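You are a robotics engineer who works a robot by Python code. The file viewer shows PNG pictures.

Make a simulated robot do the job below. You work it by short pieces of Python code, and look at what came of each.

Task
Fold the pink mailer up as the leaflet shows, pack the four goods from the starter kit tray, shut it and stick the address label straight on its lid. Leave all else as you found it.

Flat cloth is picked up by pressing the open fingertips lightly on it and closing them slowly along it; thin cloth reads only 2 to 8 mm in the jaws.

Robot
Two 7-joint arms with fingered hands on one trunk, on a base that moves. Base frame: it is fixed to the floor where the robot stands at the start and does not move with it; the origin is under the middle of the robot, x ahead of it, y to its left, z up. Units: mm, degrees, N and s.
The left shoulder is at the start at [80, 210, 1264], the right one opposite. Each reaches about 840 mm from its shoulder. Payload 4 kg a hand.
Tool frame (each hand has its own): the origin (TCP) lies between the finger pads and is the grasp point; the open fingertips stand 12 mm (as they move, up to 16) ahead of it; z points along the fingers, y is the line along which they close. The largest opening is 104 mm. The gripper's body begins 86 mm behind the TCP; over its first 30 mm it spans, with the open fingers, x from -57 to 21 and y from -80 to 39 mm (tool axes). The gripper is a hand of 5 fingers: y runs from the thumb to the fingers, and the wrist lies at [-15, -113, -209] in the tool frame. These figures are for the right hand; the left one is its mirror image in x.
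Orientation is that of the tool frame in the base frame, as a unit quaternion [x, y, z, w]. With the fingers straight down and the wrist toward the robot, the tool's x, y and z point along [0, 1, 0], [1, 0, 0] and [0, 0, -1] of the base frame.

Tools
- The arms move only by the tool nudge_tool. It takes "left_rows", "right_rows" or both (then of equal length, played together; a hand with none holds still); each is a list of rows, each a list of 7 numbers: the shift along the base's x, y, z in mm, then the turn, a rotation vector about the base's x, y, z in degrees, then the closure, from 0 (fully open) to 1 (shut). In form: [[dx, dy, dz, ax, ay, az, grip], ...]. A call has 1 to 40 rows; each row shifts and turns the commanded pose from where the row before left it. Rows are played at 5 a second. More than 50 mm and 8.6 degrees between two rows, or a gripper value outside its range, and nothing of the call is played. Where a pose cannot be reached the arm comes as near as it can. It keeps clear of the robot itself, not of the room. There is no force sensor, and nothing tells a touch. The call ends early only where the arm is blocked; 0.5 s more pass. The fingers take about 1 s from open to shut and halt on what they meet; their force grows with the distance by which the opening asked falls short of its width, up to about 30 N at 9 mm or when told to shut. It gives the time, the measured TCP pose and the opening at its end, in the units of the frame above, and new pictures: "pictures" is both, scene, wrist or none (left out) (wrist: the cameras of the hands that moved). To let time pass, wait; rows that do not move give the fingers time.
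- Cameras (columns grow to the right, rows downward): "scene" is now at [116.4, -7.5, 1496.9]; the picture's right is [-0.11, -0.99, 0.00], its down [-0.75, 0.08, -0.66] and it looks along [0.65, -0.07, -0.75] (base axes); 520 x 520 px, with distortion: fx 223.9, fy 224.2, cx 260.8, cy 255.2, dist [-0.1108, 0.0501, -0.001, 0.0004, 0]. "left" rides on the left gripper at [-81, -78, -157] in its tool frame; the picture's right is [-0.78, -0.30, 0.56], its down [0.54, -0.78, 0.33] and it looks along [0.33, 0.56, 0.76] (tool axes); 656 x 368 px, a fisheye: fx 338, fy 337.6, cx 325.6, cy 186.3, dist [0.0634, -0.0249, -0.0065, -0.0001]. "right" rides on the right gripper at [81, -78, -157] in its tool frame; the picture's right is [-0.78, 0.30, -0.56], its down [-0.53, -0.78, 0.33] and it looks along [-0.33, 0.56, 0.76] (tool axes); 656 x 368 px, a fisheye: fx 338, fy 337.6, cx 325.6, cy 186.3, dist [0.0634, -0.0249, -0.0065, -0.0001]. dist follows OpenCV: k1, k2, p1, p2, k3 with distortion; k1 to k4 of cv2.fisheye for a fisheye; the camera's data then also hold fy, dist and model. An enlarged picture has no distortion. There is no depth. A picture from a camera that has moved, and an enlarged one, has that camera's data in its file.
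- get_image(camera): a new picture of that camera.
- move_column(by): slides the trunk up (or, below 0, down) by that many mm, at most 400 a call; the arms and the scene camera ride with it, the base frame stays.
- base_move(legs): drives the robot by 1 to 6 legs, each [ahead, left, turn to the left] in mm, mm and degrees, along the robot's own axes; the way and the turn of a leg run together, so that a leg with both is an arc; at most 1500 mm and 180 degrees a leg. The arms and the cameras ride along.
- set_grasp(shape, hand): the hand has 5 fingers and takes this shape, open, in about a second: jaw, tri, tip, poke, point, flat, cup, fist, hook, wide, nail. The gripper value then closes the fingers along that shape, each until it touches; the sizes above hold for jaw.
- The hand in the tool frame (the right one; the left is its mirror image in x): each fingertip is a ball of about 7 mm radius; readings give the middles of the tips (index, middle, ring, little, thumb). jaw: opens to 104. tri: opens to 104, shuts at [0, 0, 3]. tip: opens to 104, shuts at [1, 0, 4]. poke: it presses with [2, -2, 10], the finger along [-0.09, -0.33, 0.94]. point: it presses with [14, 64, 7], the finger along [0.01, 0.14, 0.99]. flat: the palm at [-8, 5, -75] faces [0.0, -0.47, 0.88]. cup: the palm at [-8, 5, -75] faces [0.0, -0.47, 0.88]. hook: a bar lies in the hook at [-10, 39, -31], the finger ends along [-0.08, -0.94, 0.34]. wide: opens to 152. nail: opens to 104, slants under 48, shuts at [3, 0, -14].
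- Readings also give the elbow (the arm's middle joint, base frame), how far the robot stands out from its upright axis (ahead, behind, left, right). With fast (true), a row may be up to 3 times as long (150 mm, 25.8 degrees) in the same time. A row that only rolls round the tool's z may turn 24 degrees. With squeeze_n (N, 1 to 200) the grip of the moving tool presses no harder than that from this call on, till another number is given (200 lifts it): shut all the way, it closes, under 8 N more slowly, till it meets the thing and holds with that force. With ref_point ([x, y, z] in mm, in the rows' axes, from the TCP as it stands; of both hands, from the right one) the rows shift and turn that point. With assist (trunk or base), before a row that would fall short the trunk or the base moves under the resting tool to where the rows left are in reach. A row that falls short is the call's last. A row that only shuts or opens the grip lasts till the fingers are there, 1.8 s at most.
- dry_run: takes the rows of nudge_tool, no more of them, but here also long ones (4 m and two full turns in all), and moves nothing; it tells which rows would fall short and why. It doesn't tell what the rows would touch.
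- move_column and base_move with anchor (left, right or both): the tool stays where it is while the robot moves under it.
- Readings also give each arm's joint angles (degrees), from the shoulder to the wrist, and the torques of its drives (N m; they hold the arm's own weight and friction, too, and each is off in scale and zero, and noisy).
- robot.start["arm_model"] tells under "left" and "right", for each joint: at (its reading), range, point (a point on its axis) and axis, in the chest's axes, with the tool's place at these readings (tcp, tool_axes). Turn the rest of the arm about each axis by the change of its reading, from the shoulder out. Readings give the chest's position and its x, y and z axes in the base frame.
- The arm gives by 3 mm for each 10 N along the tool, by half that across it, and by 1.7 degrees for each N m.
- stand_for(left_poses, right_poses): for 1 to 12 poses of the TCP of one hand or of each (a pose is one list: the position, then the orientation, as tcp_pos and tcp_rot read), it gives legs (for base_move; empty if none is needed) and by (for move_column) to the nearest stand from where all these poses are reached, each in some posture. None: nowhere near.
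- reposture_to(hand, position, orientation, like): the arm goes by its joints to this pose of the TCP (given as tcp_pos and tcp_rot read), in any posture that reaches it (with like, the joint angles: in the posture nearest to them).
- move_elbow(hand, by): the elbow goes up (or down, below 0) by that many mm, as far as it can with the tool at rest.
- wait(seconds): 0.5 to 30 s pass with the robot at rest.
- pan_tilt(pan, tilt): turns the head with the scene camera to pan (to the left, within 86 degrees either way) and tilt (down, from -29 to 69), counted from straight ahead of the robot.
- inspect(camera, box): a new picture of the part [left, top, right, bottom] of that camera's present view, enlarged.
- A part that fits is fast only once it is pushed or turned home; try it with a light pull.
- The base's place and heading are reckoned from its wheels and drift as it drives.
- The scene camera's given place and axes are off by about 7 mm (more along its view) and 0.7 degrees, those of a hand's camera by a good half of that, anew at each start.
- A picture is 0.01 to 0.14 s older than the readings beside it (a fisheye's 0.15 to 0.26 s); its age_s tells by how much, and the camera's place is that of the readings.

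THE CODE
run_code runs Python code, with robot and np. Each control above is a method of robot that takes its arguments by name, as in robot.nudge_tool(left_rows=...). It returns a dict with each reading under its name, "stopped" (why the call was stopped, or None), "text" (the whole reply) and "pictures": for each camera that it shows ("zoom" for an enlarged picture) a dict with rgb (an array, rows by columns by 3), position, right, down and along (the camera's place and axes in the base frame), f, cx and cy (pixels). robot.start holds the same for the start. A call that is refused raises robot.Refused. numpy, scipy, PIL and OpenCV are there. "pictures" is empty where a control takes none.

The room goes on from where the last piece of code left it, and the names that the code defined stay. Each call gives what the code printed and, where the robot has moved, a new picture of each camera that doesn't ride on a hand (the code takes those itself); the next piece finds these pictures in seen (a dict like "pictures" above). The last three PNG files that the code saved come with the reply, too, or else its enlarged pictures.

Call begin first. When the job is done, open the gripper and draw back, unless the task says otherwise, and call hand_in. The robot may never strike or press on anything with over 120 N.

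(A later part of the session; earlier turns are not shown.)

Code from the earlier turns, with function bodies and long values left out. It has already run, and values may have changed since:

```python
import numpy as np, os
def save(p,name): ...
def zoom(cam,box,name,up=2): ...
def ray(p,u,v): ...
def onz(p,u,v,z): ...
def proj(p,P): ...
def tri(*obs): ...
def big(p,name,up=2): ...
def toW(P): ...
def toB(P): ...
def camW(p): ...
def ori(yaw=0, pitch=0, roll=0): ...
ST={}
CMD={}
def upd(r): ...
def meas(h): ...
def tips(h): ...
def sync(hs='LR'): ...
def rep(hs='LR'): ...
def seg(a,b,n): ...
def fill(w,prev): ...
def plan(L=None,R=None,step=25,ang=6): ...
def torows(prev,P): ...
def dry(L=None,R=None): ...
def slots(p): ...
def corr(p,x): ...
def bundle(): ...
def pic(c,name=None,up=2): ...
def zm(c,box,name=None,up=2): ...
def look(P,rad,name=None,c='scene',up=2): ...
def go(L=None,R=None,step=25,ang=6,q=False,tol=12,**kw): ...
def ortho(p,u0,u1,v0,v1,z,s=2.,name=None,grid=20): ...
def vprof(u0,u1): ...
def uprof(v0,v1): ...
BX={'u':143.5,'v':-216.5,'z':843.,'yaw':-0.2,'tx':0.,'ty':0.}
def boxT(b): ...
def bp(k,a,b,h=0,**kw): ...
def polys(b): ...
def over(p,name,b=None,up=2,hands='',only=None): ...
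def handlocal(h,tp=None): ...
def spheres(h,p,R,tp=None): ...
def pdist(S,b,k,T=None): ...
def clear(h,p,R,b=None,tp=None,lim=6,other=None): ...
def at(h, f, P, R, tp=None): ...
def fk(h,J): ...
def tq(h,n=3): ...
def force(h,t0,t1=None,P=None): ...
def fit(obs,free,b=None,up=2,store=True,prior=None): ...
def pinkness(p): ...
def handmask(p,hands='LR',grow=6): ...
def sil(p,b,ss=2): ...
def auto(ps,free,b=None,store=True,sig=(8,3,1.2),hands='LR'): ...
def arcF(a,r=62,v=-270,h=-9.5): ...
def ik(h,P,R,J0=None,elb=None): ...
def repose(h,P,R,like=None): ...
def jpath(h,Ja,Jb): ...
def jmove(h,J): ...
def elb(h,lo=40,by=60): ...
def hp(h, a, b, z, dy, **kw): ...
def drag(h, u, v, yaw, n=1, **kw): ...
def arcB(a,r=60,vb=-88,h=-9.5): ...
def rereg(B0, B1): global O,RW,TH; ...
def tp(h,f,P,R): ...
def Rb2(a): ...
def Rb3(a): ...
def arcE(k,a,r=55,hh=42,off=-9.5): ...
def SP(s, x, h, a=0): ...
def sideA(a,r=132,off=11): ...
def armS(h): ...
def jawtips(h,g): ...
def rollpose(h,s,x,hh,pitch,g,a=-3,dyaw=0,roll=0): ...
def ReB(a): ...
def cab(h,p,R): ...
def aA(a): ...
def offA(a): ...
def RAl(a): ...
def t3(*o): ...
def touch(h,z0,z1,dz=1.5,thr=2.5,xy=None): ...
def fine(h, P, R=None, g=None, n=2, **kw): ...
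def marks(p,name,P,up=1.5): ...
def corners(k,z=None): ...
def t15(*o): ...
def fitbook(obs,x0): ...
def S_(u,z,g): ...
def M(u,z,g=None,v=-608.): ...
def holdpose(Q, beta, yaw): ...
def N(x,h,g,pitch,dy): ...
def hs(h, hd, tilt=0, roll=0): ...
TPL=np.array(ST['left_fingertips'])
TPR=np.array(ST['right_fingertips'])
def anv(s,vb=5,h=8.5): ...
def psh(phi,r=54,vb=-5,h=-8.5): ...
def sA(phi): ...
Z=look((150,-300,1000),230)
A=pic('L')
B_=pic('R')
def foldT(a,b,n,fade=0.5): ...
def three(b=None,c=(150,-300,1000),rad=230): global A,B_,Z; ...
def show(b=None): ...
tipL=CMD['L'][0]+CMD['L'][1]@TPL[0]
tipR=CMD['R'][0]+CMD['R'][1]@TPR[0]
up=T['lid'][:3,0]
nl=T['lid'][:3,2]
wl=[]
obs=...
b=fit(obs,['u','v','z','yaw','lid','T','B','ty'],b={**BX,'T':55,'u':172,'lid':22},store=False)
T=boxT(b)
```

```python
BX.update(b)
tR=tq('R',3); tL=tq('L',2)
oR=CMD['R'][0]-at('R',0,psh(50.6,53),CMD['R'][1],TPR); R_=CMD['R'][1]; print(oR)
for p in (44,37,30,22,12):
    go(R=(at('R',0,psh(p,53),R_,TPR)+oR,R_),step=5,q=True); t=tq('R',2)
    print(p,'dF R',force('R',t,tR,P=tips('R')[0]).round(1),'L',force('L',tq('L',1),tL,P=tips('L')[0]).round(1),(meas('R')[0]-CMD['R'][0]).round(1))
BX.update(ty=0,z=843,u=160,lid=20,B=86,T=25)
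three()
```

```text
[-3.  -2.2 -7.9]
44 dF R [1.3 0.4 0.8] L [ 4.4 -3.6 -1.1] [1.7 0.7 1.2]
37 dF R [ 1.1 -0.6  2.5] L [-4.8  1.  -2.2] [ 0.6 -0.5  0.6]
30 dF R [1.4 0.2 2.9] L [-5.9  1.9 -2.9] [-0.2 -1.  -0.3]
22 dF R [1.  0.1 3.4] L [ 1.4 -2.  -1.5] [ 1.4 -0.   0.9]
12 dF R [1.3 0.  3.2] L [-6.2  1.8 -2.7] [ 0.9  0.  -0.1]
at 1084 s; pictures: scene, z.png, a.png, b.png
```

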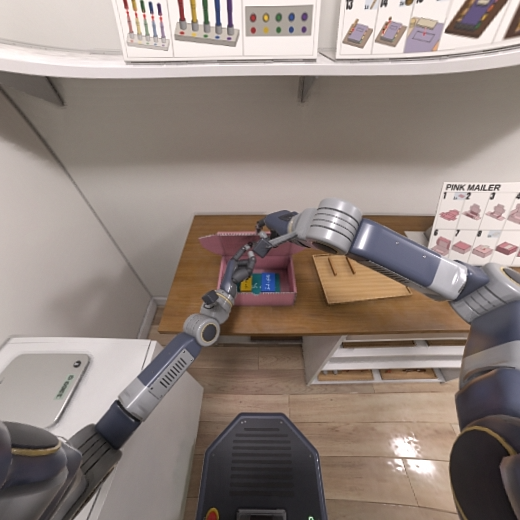

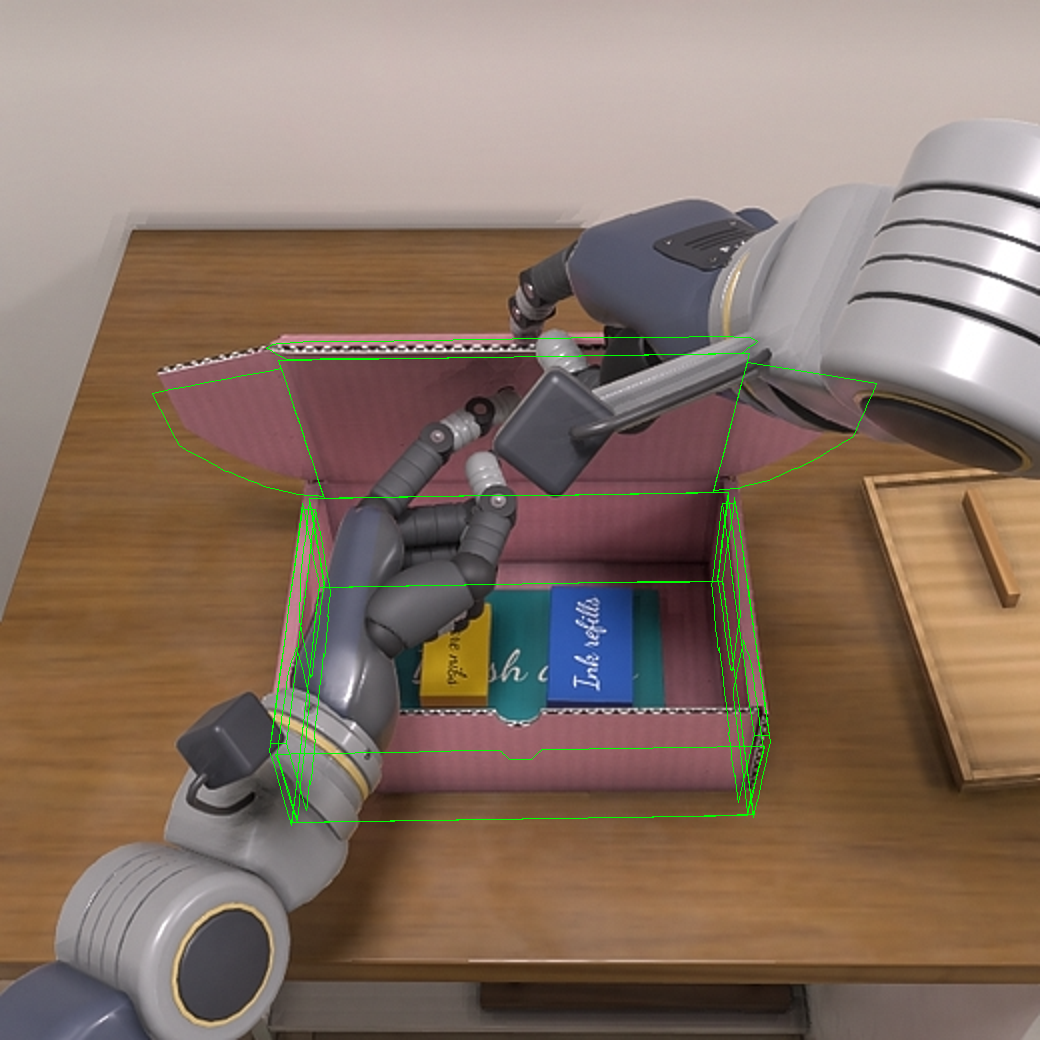

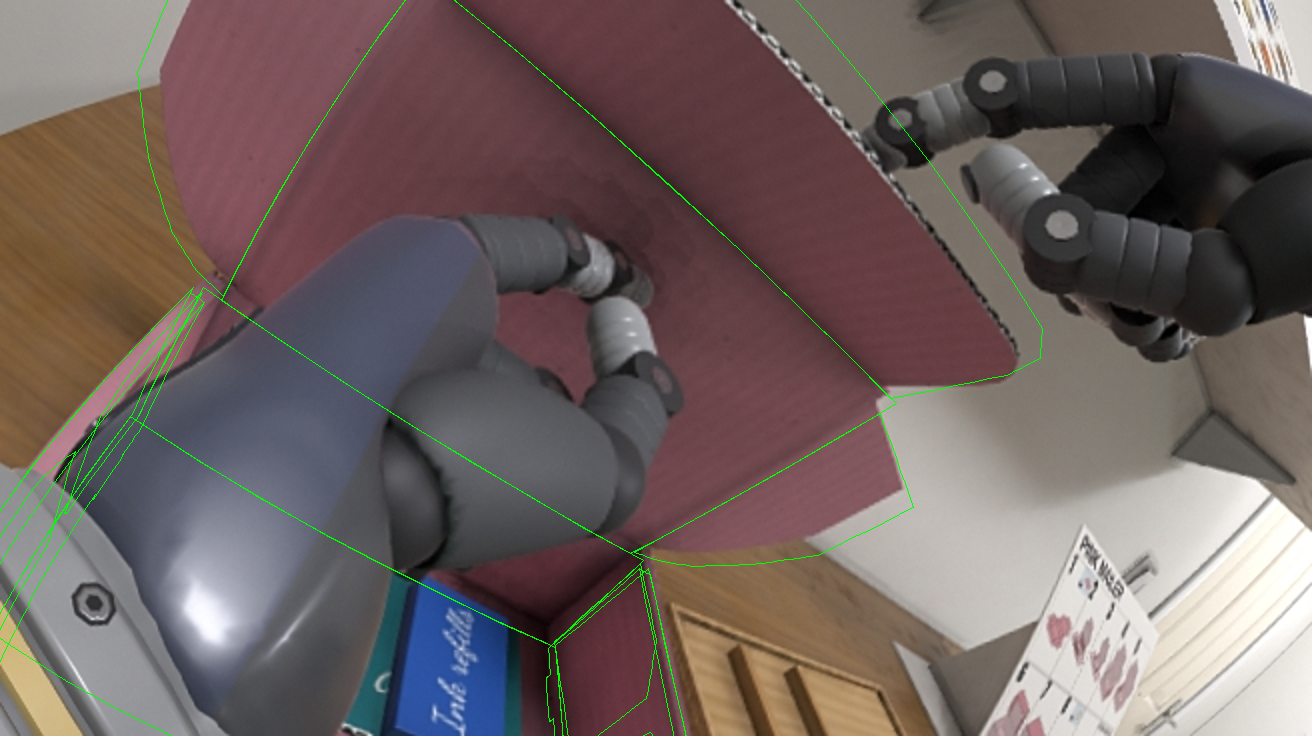

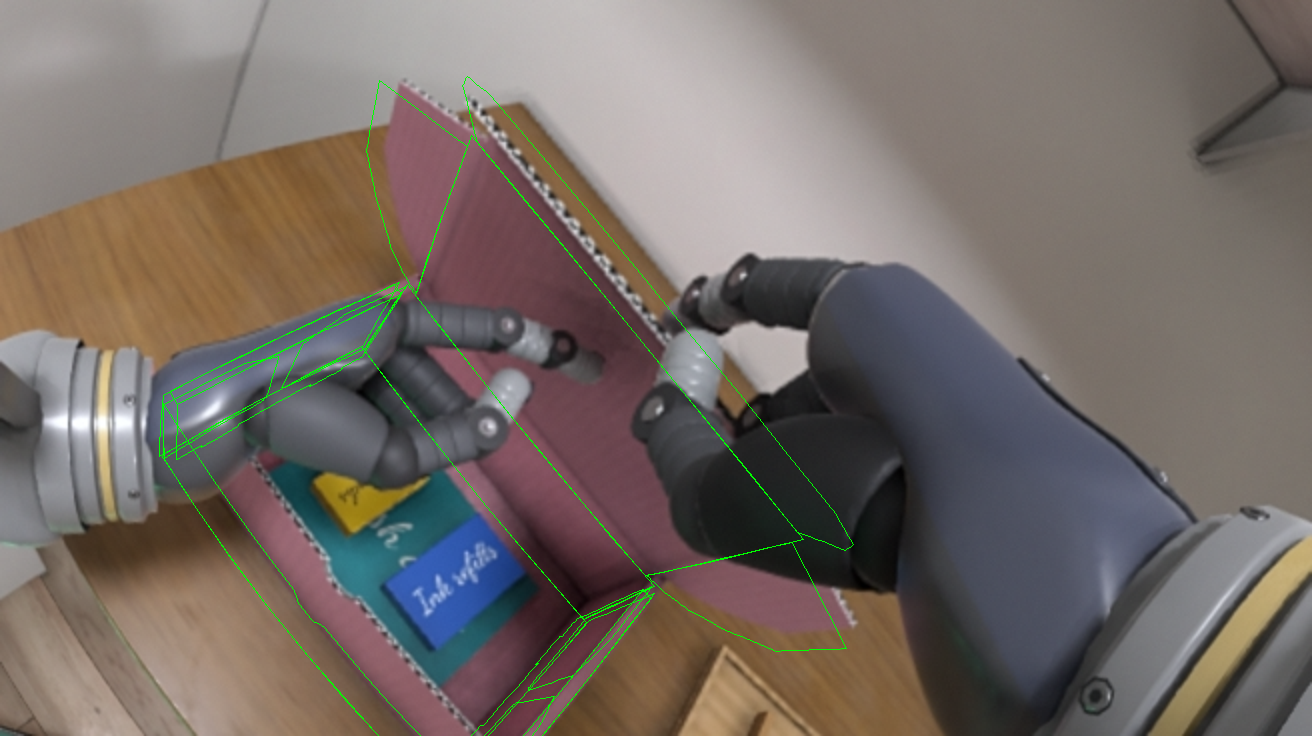

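```python
obs=[(Z,'WL',267,170.5,159,372),(Z,'F',-148.5,-115,768,709),(Z,'F',-139,0,518,722),(Z,'T',363.5,83,303,351),(Z,'F',-75.5,-115,753,790),(Z,'B',148.5,115,306,482),(Z,'lid',295.5,106.5,284,339),(Z,'B',148.5,-115,730,478),
(A,'WR',267,-170.5,902,488),(A,'WL',213,170.5,161,72),(A,'B',148.5,115,216,272),(A,'lid',295.5,-106.5,888,392),(A,'T',357,-97,1018,362),
(B_,'WL',267,170.5,402,80),(B_,'F',-139,0,340,590),(B_,'T',363.5,83,478,108),(B_,'WR',267,-170.5,855,626)]
b=fit(obs,['u','v','z','yaw','lid','T','B','ty'],b={**BX,'T':35,'u':176,'lid':18},store=False)
b=fit(obs,['u','v','yaw','lid','T','B'],b={**BX,'T':35,'u':176,'lid':18},store=False)
show(b); T=boxT(b)
for h,k in (('L','lid'),('R','T')): print(h,((tips(h)[0]-T[k][:3,3])@T[k][:3,:3]).round(1))
```

```text
{'u': 166.6, 'v': -296.1, 'z': 850.9, 'yaw': 0.8, 'lid': 24.3, 'T': 35.3, 'B': 86.3, 'ty': 4.7} res 4.3
{'u': 178.2, 'v': -296.1, 'yaw': 0.9, 'lid': 15.0, 'T': 35.1, 'B': 90.7} res 4.9
L [266.7   1.9  19.5]
R [348.4  -8.3  -5.1]
at 1084 s; pictures: z.png, a.png, b.png
```

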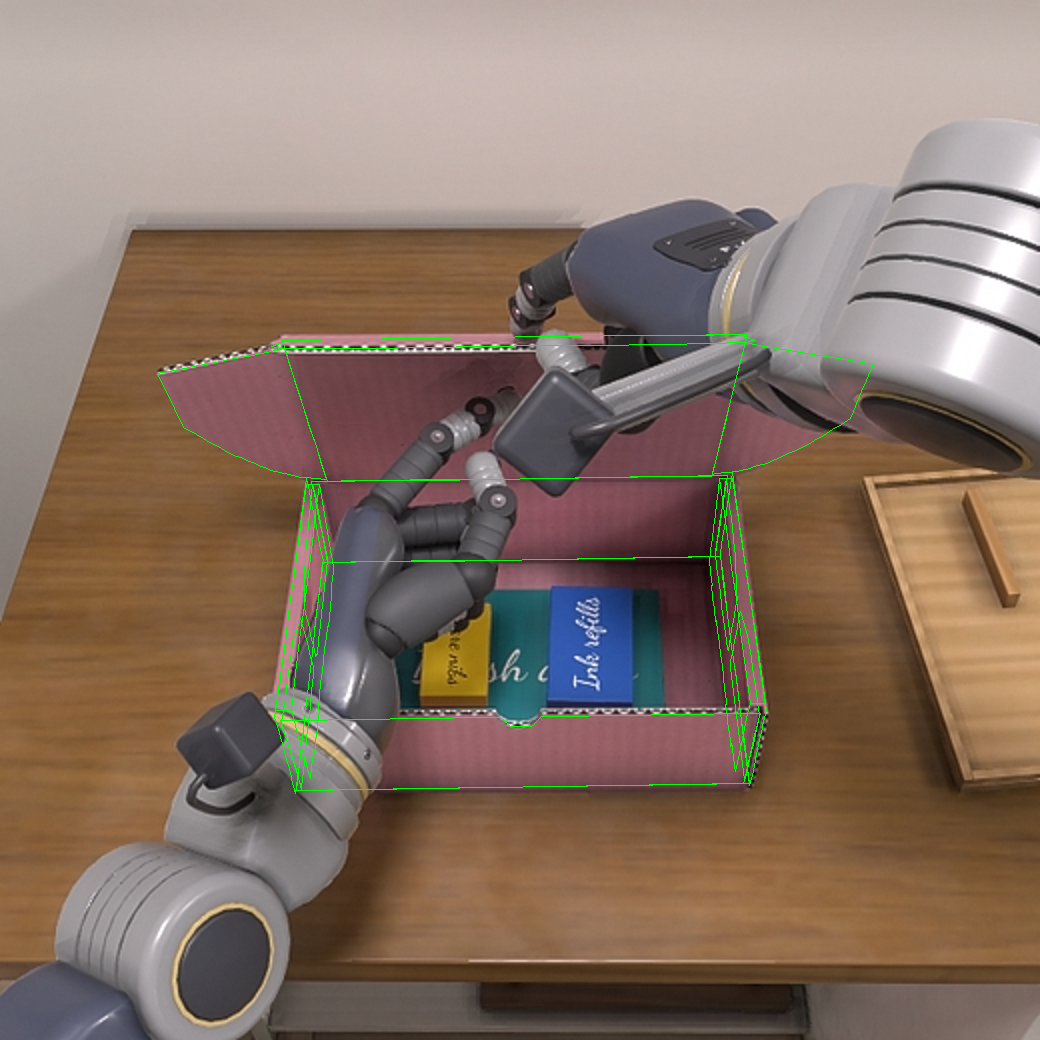

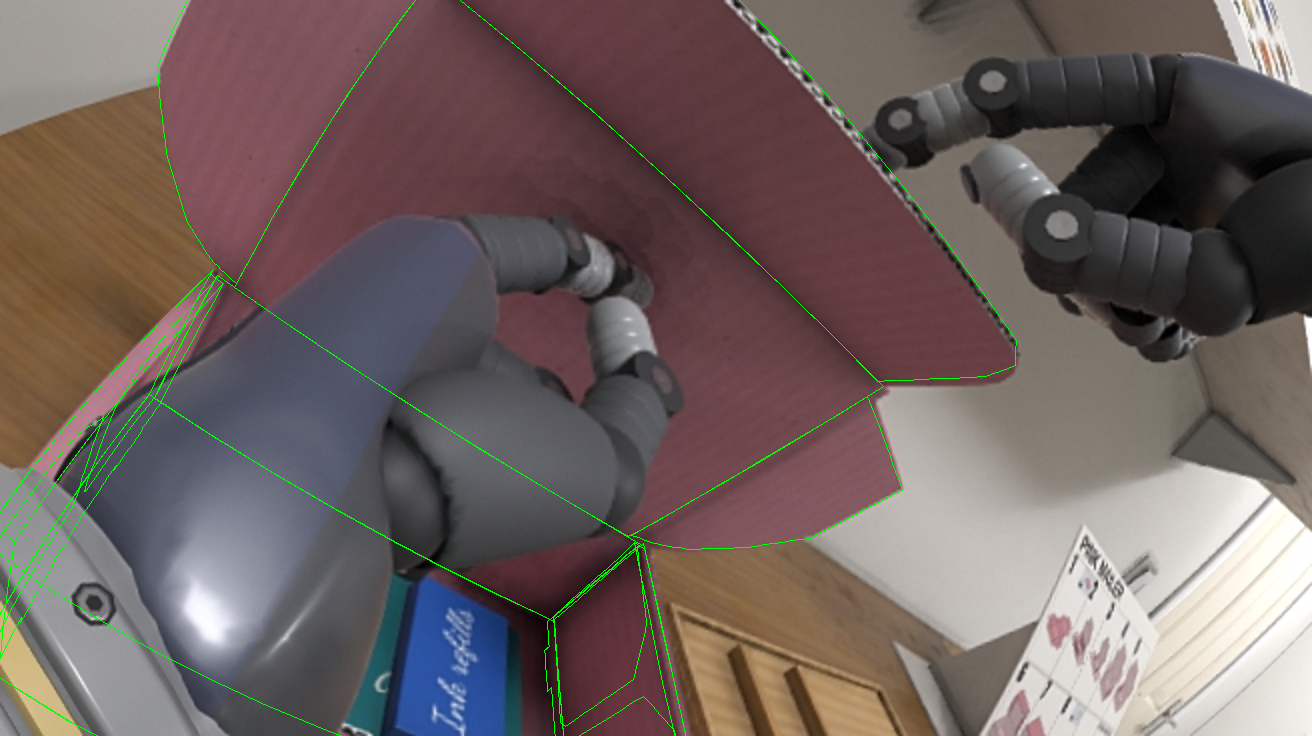

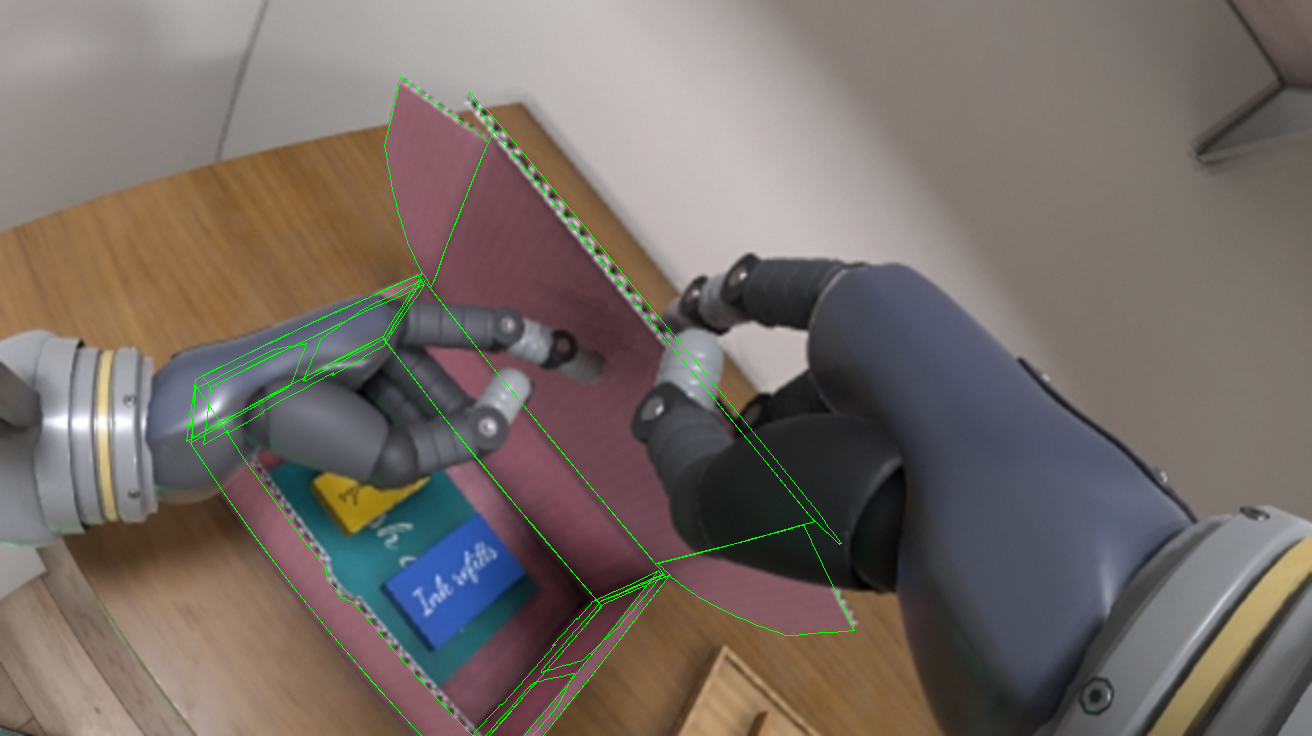

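```python
BX.update(b); BX.update(lid=20.5,B=90)
RP=lambda phi: ori(25,10+(phi-45)*0.25)
ph=np.linspace(25,78,11)
wr=[(at('R',0,psh(p,52,-6,-2),RP(p),TPR),RP(p)) for p in ph]
print(wr[0][0]-CMD['R'][0]); print(clear('R',*wr[-1],b={'T':78},tp=TPR,other=armS('L')),'|',clear('L',*meas('L'),b={'T':78},lim=12))
go(R=wr,step=6)
three({'T':78})
```

```text
[-9.4  0.3  4.3]
T:idx8:-6 other:idx8-thb7:19 | lid:idx8:3
R tcp [ 102.9 -341.4 1032.4] err [ 1.  -0.8  3.3] [ 0.5 -0.4 -0.1] w 0.2 idx [ 150.8 -303.9 1052.1] th [ 113.1 -317.7 1067.2] J [42, 63, -89, 118, 24, -66, 53] elb [-117. -712. 1118.]
at 1090 s; pictures: scene, z.png, a.png, b.png
```

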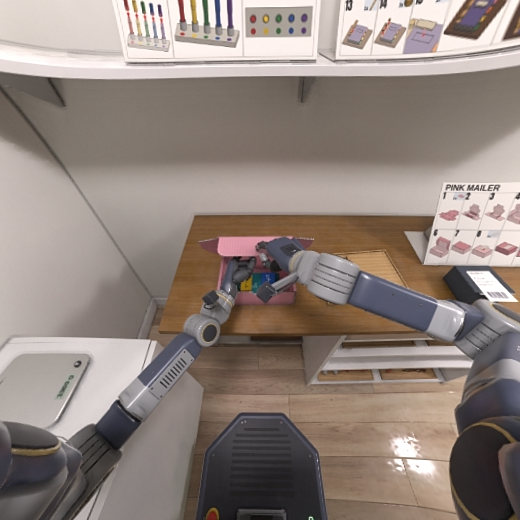

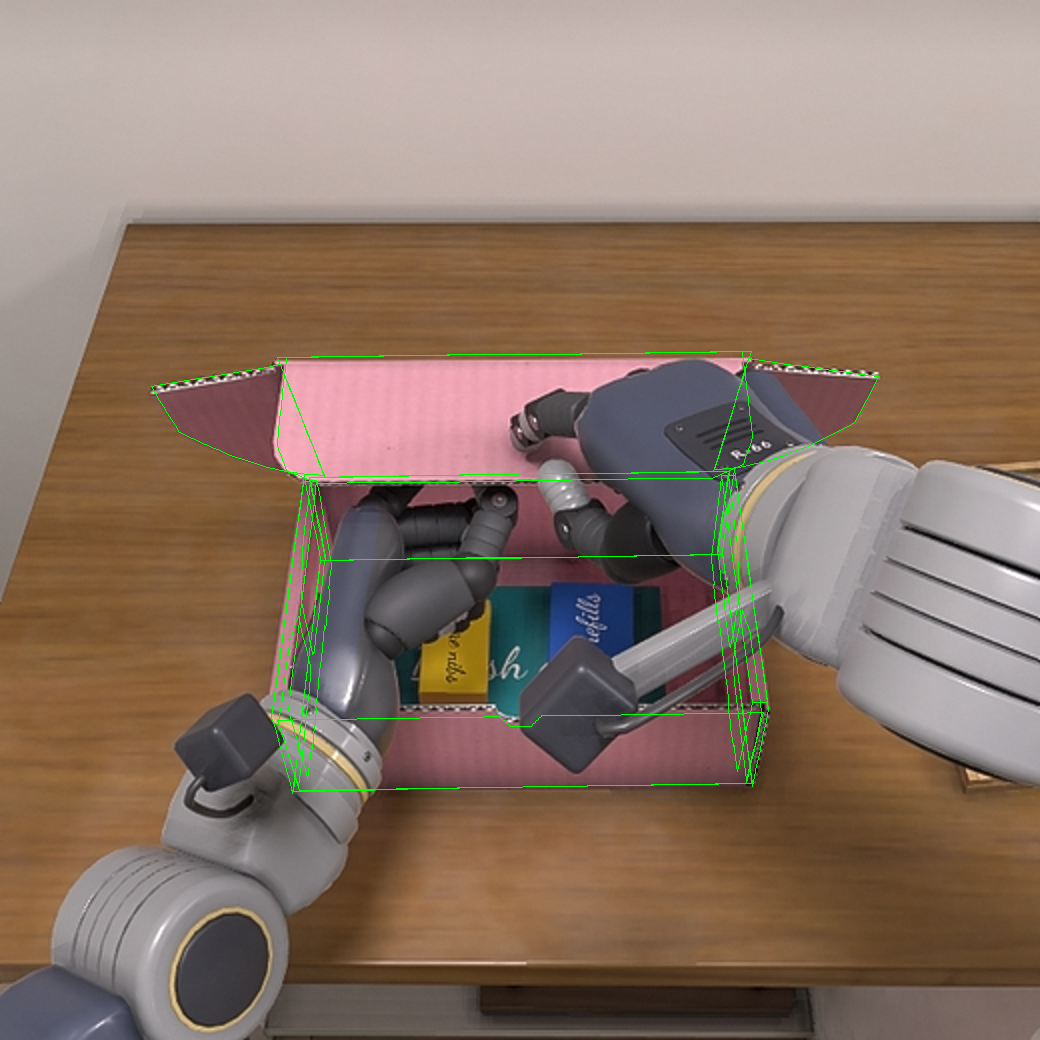

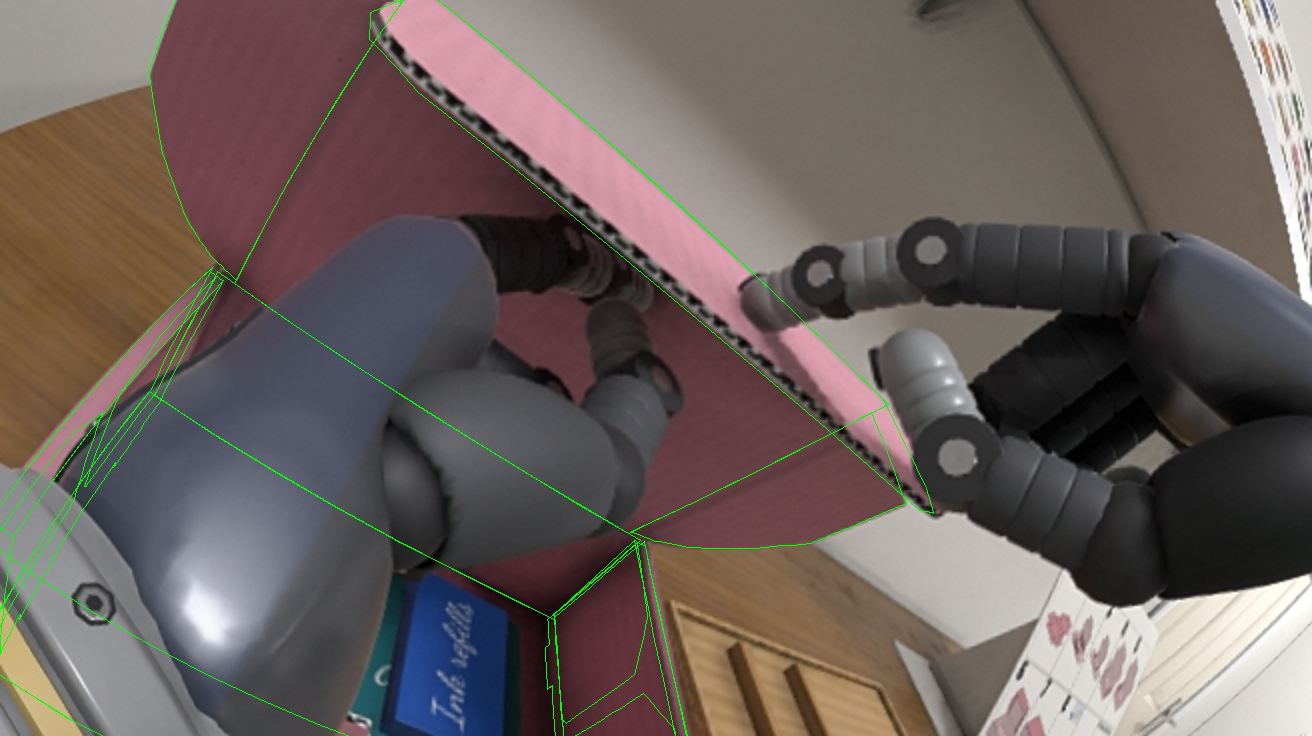

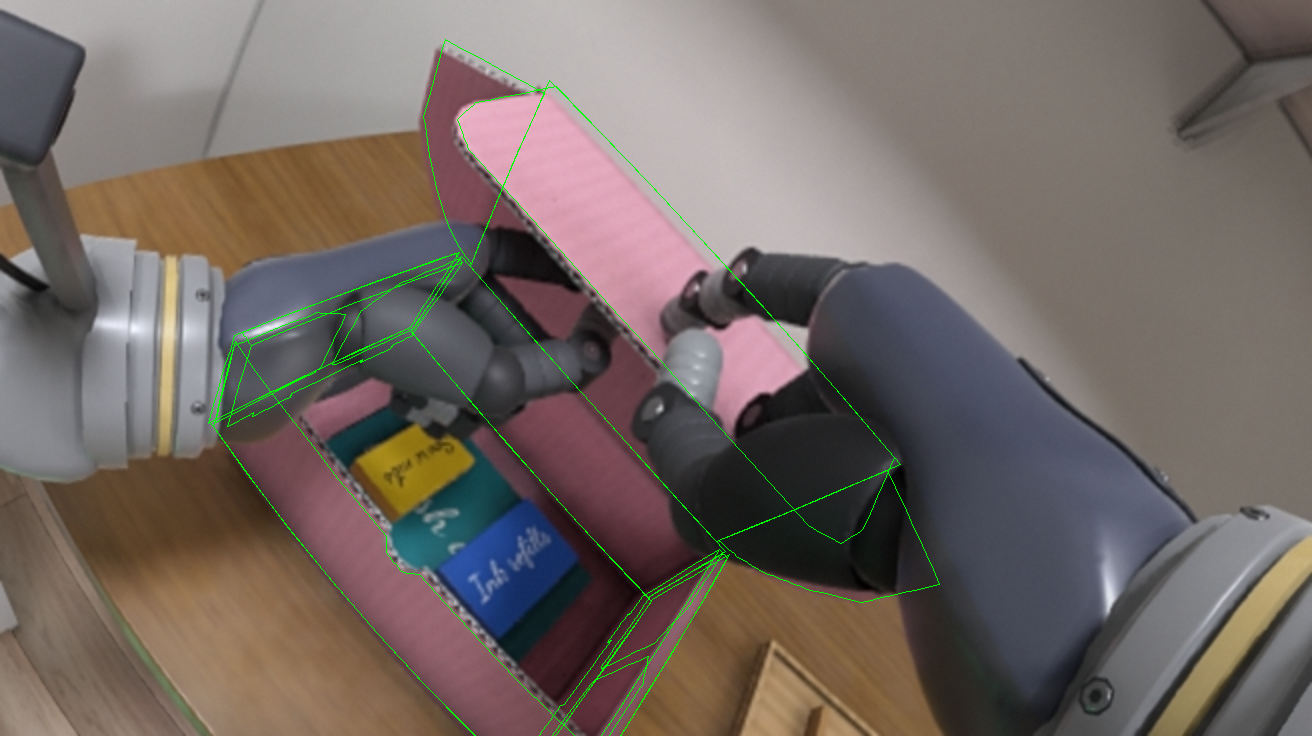

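```python
BX.update(lid=21.5,T=76)
T=boxT(BX); up=T['lid'][:3,0]; PL0,RL0=CMD['L'][:2]
for ds in (0,8,14,20):
    print(ds,[clear('L',PL0-up*ds,RL0,b={'T':p},tp=TPL,lim=10) for p in (90,100,105)])
for yw in (25,40,50):
  for pit in (18,25,32):
    R=ori(yw,pit); P=at('R',0,psh(100,50,-6,-2),R,TPR); print(yw,pit,clear('R',P,R,b={'T':100},tp=TPR,lim=8,other=spheres('L',PL0-up*14,RL0,TPL)))
```

```text
0 ['lid:idx8:-1 T:idx0:-1', 'lid:idx8:-1 T:idx1:-10', 'lid:idx8:-1 T:idx2:-10']
8 ['lid:idx8:-1 T:idx0:7', 'lid:idx8:-1 T:idx0:-3', 'lid:idx8:-1 T:idx1:-7']
14 ['lid:idx8:-1', 'lid:idx8:-1 T:idx0:2', 'lid:idx8:-1 T:idx0:-2']
20 ['F:palm:7 lid:idx8:-1', 'F:palm:7 lid:idx8:-1 T:idx0:7', 'F:palm:7 lid:idx8:-1 T:idx0:2']
25 18 T:idx8:-6 other:idx8-thb7:12
25 25 T:idx8:-6 other:idx8-thb7:12
25 32 T:idx8:-6 other:idx8-thb7:12
40 18 T:idx8:-6 other:idx8-thb7:12
40 25 T:idx8:-6 other:idx8-thb7:12
40 32 T:idx8:-6 other:idx8-thb7:12
50 18 T:idx8:-6 other:idx8-thb7:12
50 25 T:idx8:-6 other:idx8-thb7:12
50 32 T:idx8:-6 other:idx8-thb7:12
at 1090 s; pictures: none, as the robot has not moved
```

```python
ph=np.linspace(78,101,7)[1:]
wr=[(at('R',0,psh(p,52-(p-78)*0.1,-6,-2),RP(p),TPR),RP(p)) for p in ph]
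wl=[(PL0-up*20*min(1,(p-78)/19),RL0) for p in ph]
go(L=wl,R=wr,step=5)
three({'T':100})
```

```text
L tcp [ 153.5 -316.9  980.4] err [-1.2  0.3 -1.1] [ 0.1 -0.1  0.1] w 0.0 idx [ 208.  -294.7 1003.9] th [ 167.9 -282.  1004. ] J [66, 20, -102, 87, 46, 12, 54] elb [-276.    9.  975.]
R tcp [ 109.7 -339.5 1006.3] err [-0.6  0.1  3.4] [ 0.3 -0.4  0.1] w 96.1 idx [ 154.2 -303.4 1032.2] th [ 116.5 -317.2 1042.8] J [46, 56, -96, 117, 10, -57, 55] elb [-146. -713. 1090.]
at 1093 s; pictures: scene, z.png, a.png, b.png
```

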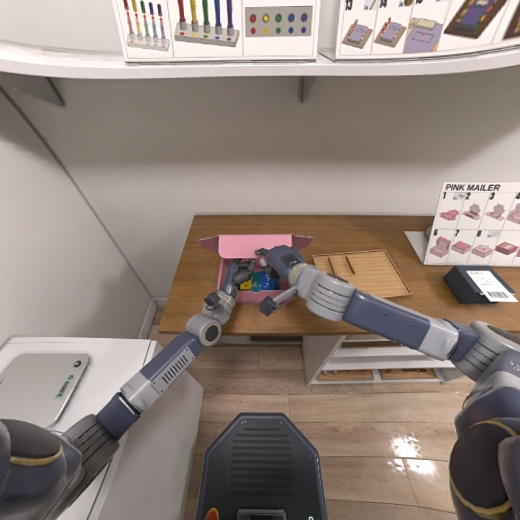

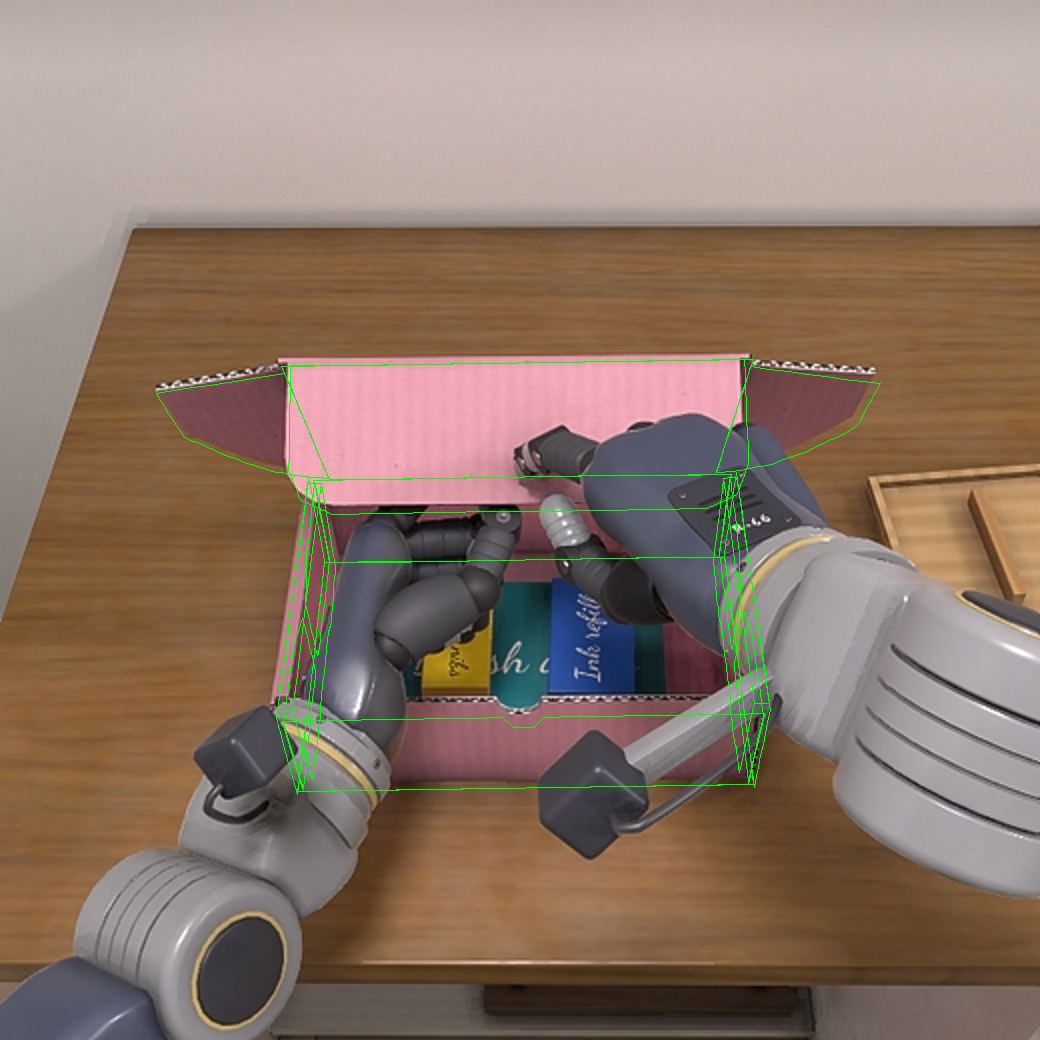

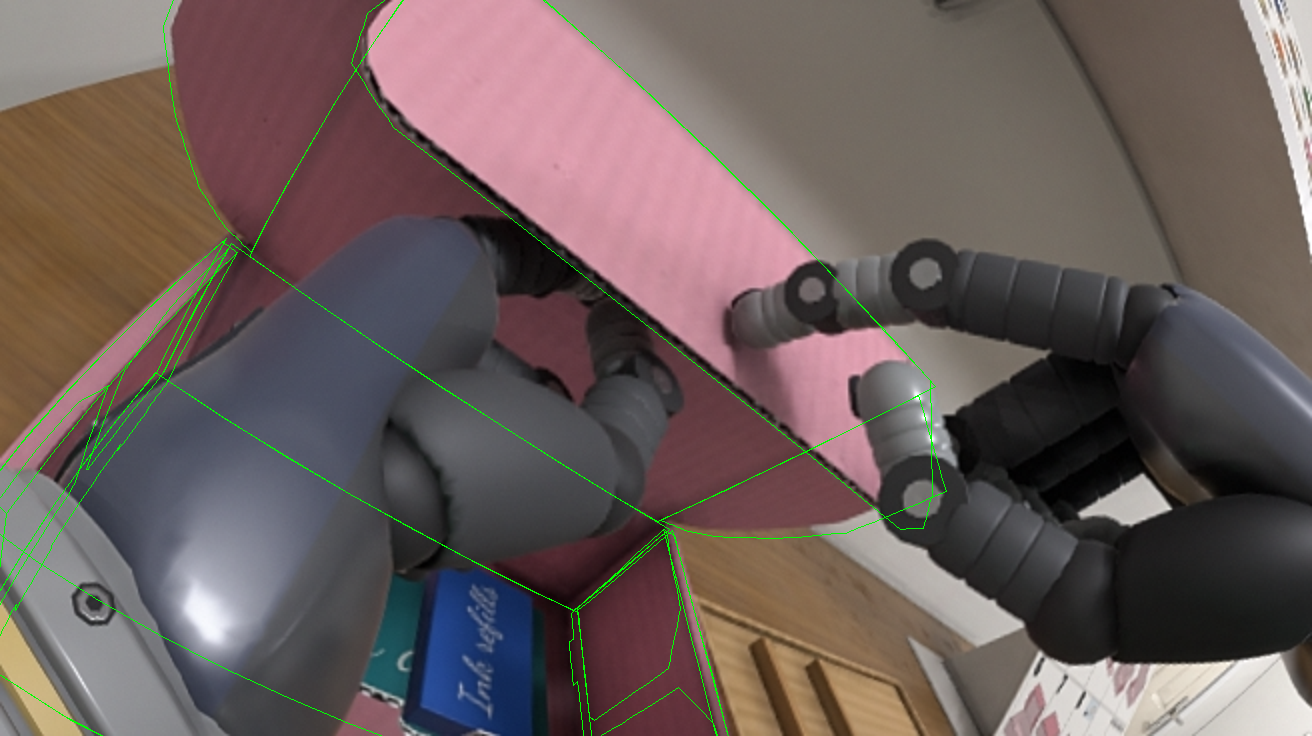

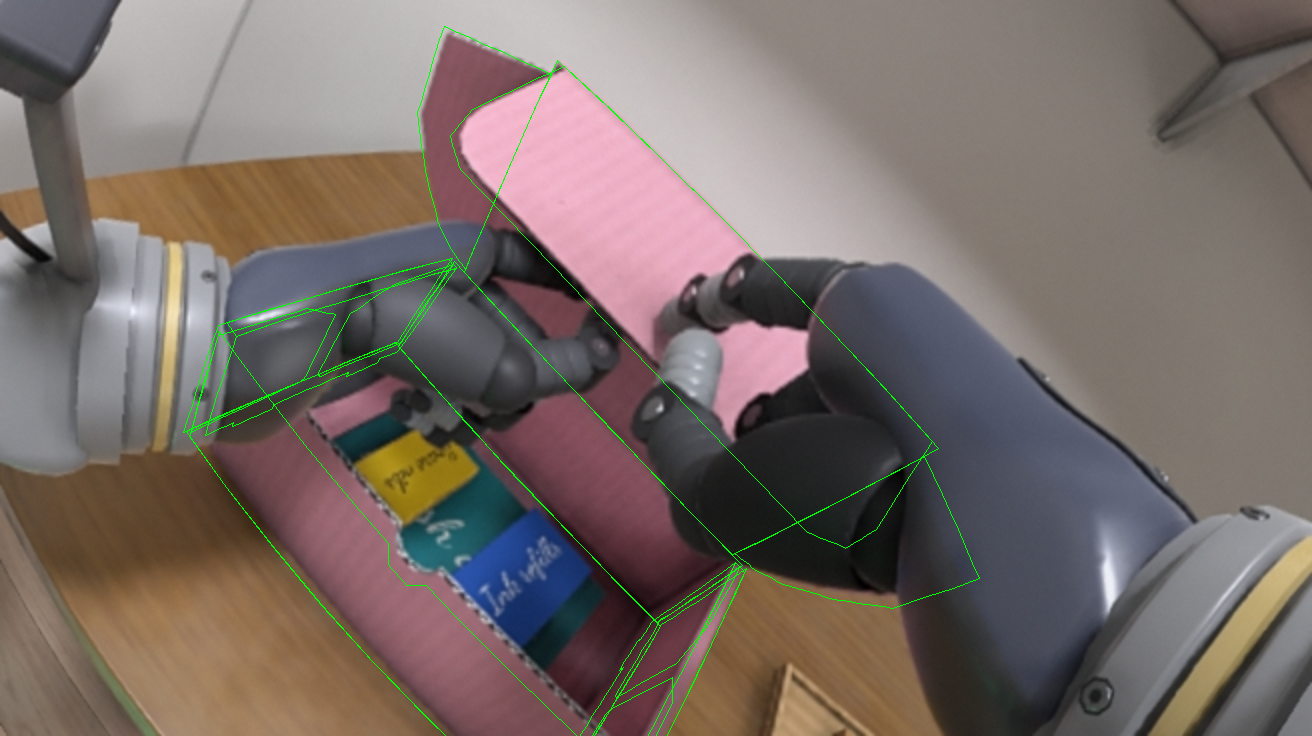

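```python
BX.update(u=184)
wr=[]
for t in np.linspace(0,1,9)[1:]:
    p=101-45*min(1,t*1.4); l=21.5-24*max(0,(t-0.3)/0.7)
    R=RP(p+l-21); wr.append((at('R',0,bp('T',295.5+50,-6,-3-8*t,T=p,lid=l),R,TPR),R))
go(R=wr,step=8)
go(R=(CMD['R'][0]+[-40,-30,50],None),step=15,q=True)
go(L=[(CMD['L'][0]+[-30,10,15],None),(CMD['L'][0]+[-90,110,60],hs('L',70,25,0))],R=((60,-470,1130),ori(35,25)),step=15)
BX.update(T=68,lid=0,B=87)
three(c=(190,-300,980))
```

```text
R tcp [ 182.  -339.6 1096.5] err [0.6 1.  1.7] [0.3 0.  0.2] w 95.7 idx [ 230.9 -301.1 1105.5] th [ 198.1 -312.9 1126.7] J [28, 81, -74, 94, 55, -71, 38] elb [ -55. -674. 1202.]
L tcp [  63.3 -205.7 1040.2] err [-1.4  1.5 -1.3] [-0.1 -0.  -0.3] w 0.0 idx [ 123.9 -189.7 1053.1] th [  86.5 -178.8 1067.1] J [98, 43, -114, 125, 35, -31, 79] elb [-349.  108. 1043.]
R tcp [  61.1 -467.2 1130.5] err [1.1 2.8 0.5] [-0.1 -0.2 -0.3] w 95.7 idx [  99.9 -423.3 1158. ] th [  63.7 -444.  1167.1] J [75, 62, -69, 128, 69, -61, 9] elb [-254. -775. 1111.]
at 1103 s; pictures: scene, z.png, a.png, b.png
```

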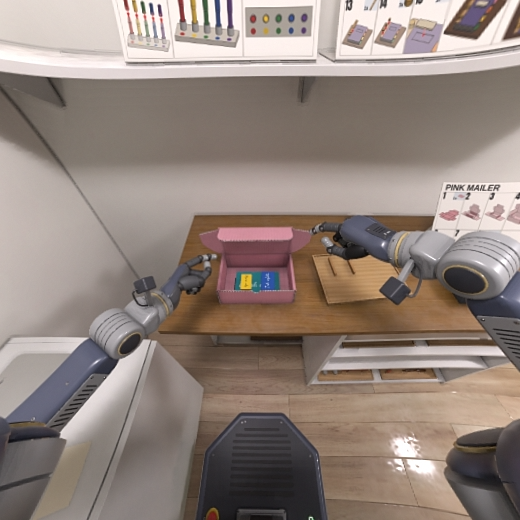

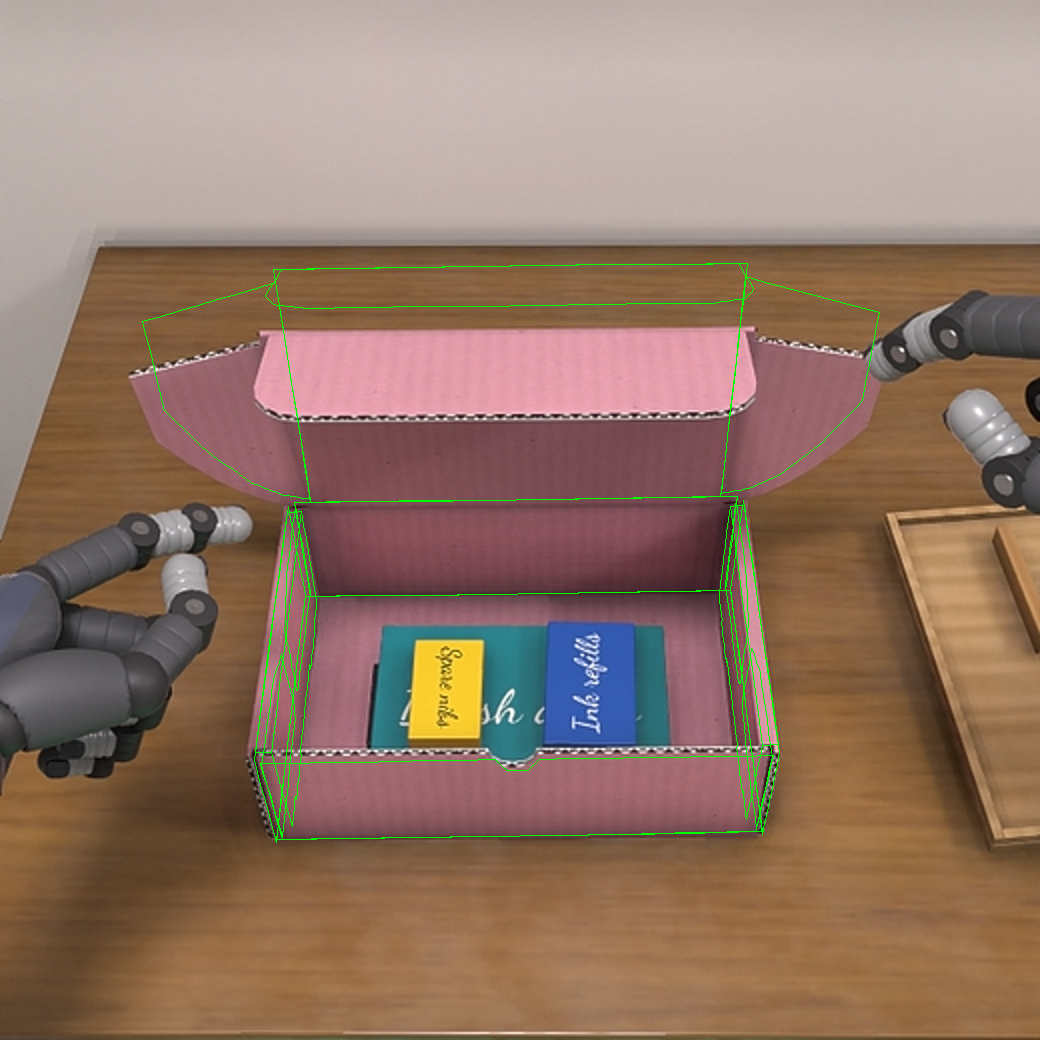

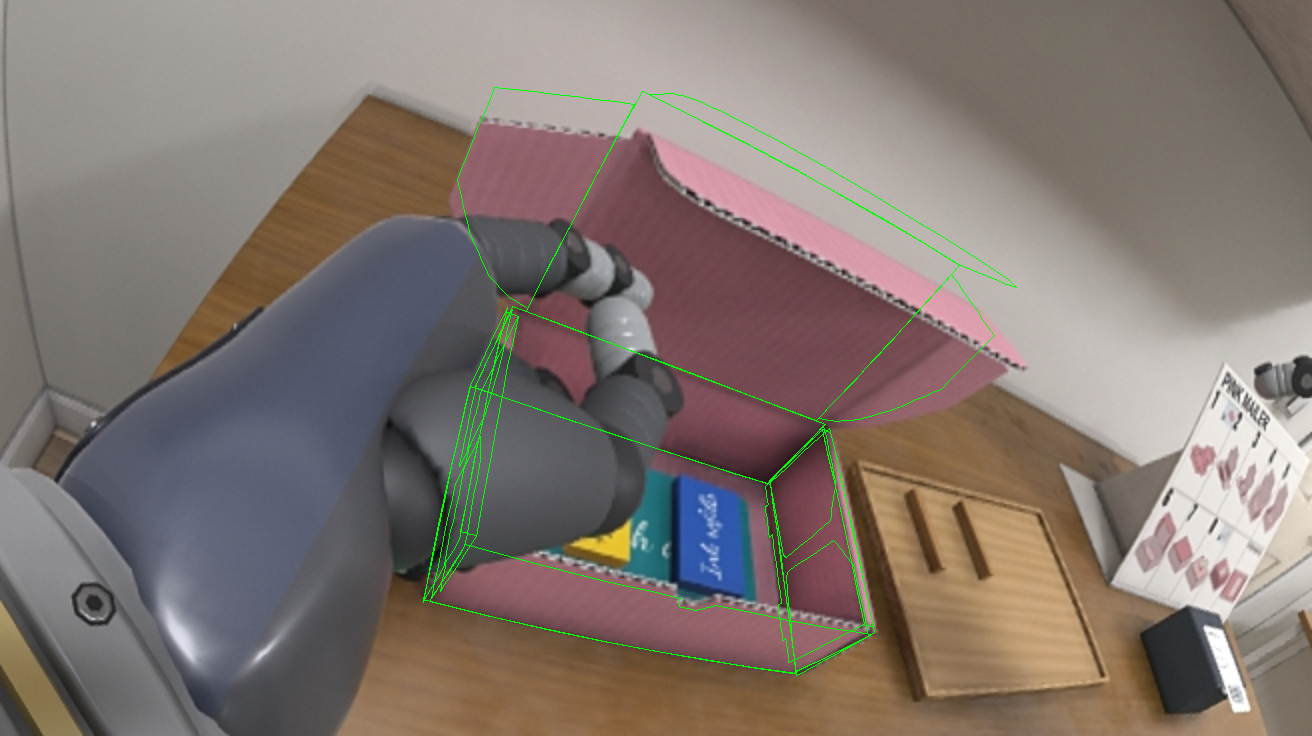

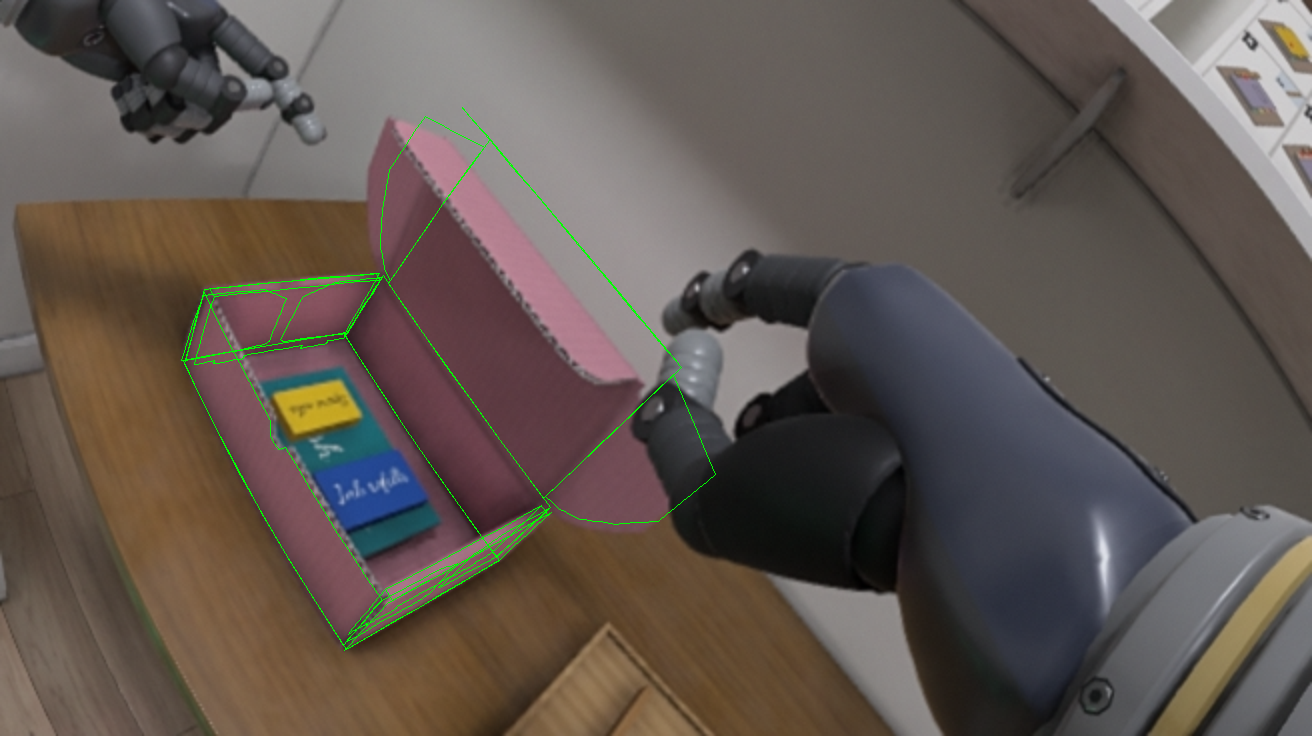

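```python
obs=[(Z,'WL',267,170.5,130,376),(Z,'F',-148.5,-115,773,749),(Z,'F',-148.5,115,258,754),(Z,'F',-139,0,514,765),(Z,'T',363.5,83,292,418),(Z,'T',363.5,-83,720,414),(Z,'F',-75.5,-115,760,835),(Z,'F',-75.5,115,276,841),(Z,'B',148.5,115,290,503),(Z,'lid',295.5,106.5,261,335),(Z,'lid',295.5,-106.5,755,330),(Z,'B',148.5,-115,738,497),
(A,'WL',267,170.5,481,120),(A,'WR',267,-170.5,1007,370),(A,'lid',295.5,106.5,637,132),(A,'T',363.5,83,690,196),(A,'F',-148.5,-115,868,626),(A,'B',148.5,-115,825,428),
(B_,'WL',267,170.5,391,119),(B_,'F',-148.5,115,211,294),(B_,'T',363.5,-83,570,366),(B_,'lid',295.5,-106.5,641,384),(B_,'B',148.5,-115,547,503),(B_,'F',-148.5,-115,385,597)]
b=fit(obs,['u','v','yaw','lid','T','B','F','WL','WR'],b={**BX,'T':78,'lid':14})
show()
```

```text
{'u': 181.3, 'v': -294.7, 'yaw': 0.4, 'lid': 19.0, 'T': 67.1, 'B': 83.6, 'F': 92.6, 'WL': 2.3, 'WR': -1.8} res 8.9
at 1103 s; pictures: z.png, a.png, b.png
```

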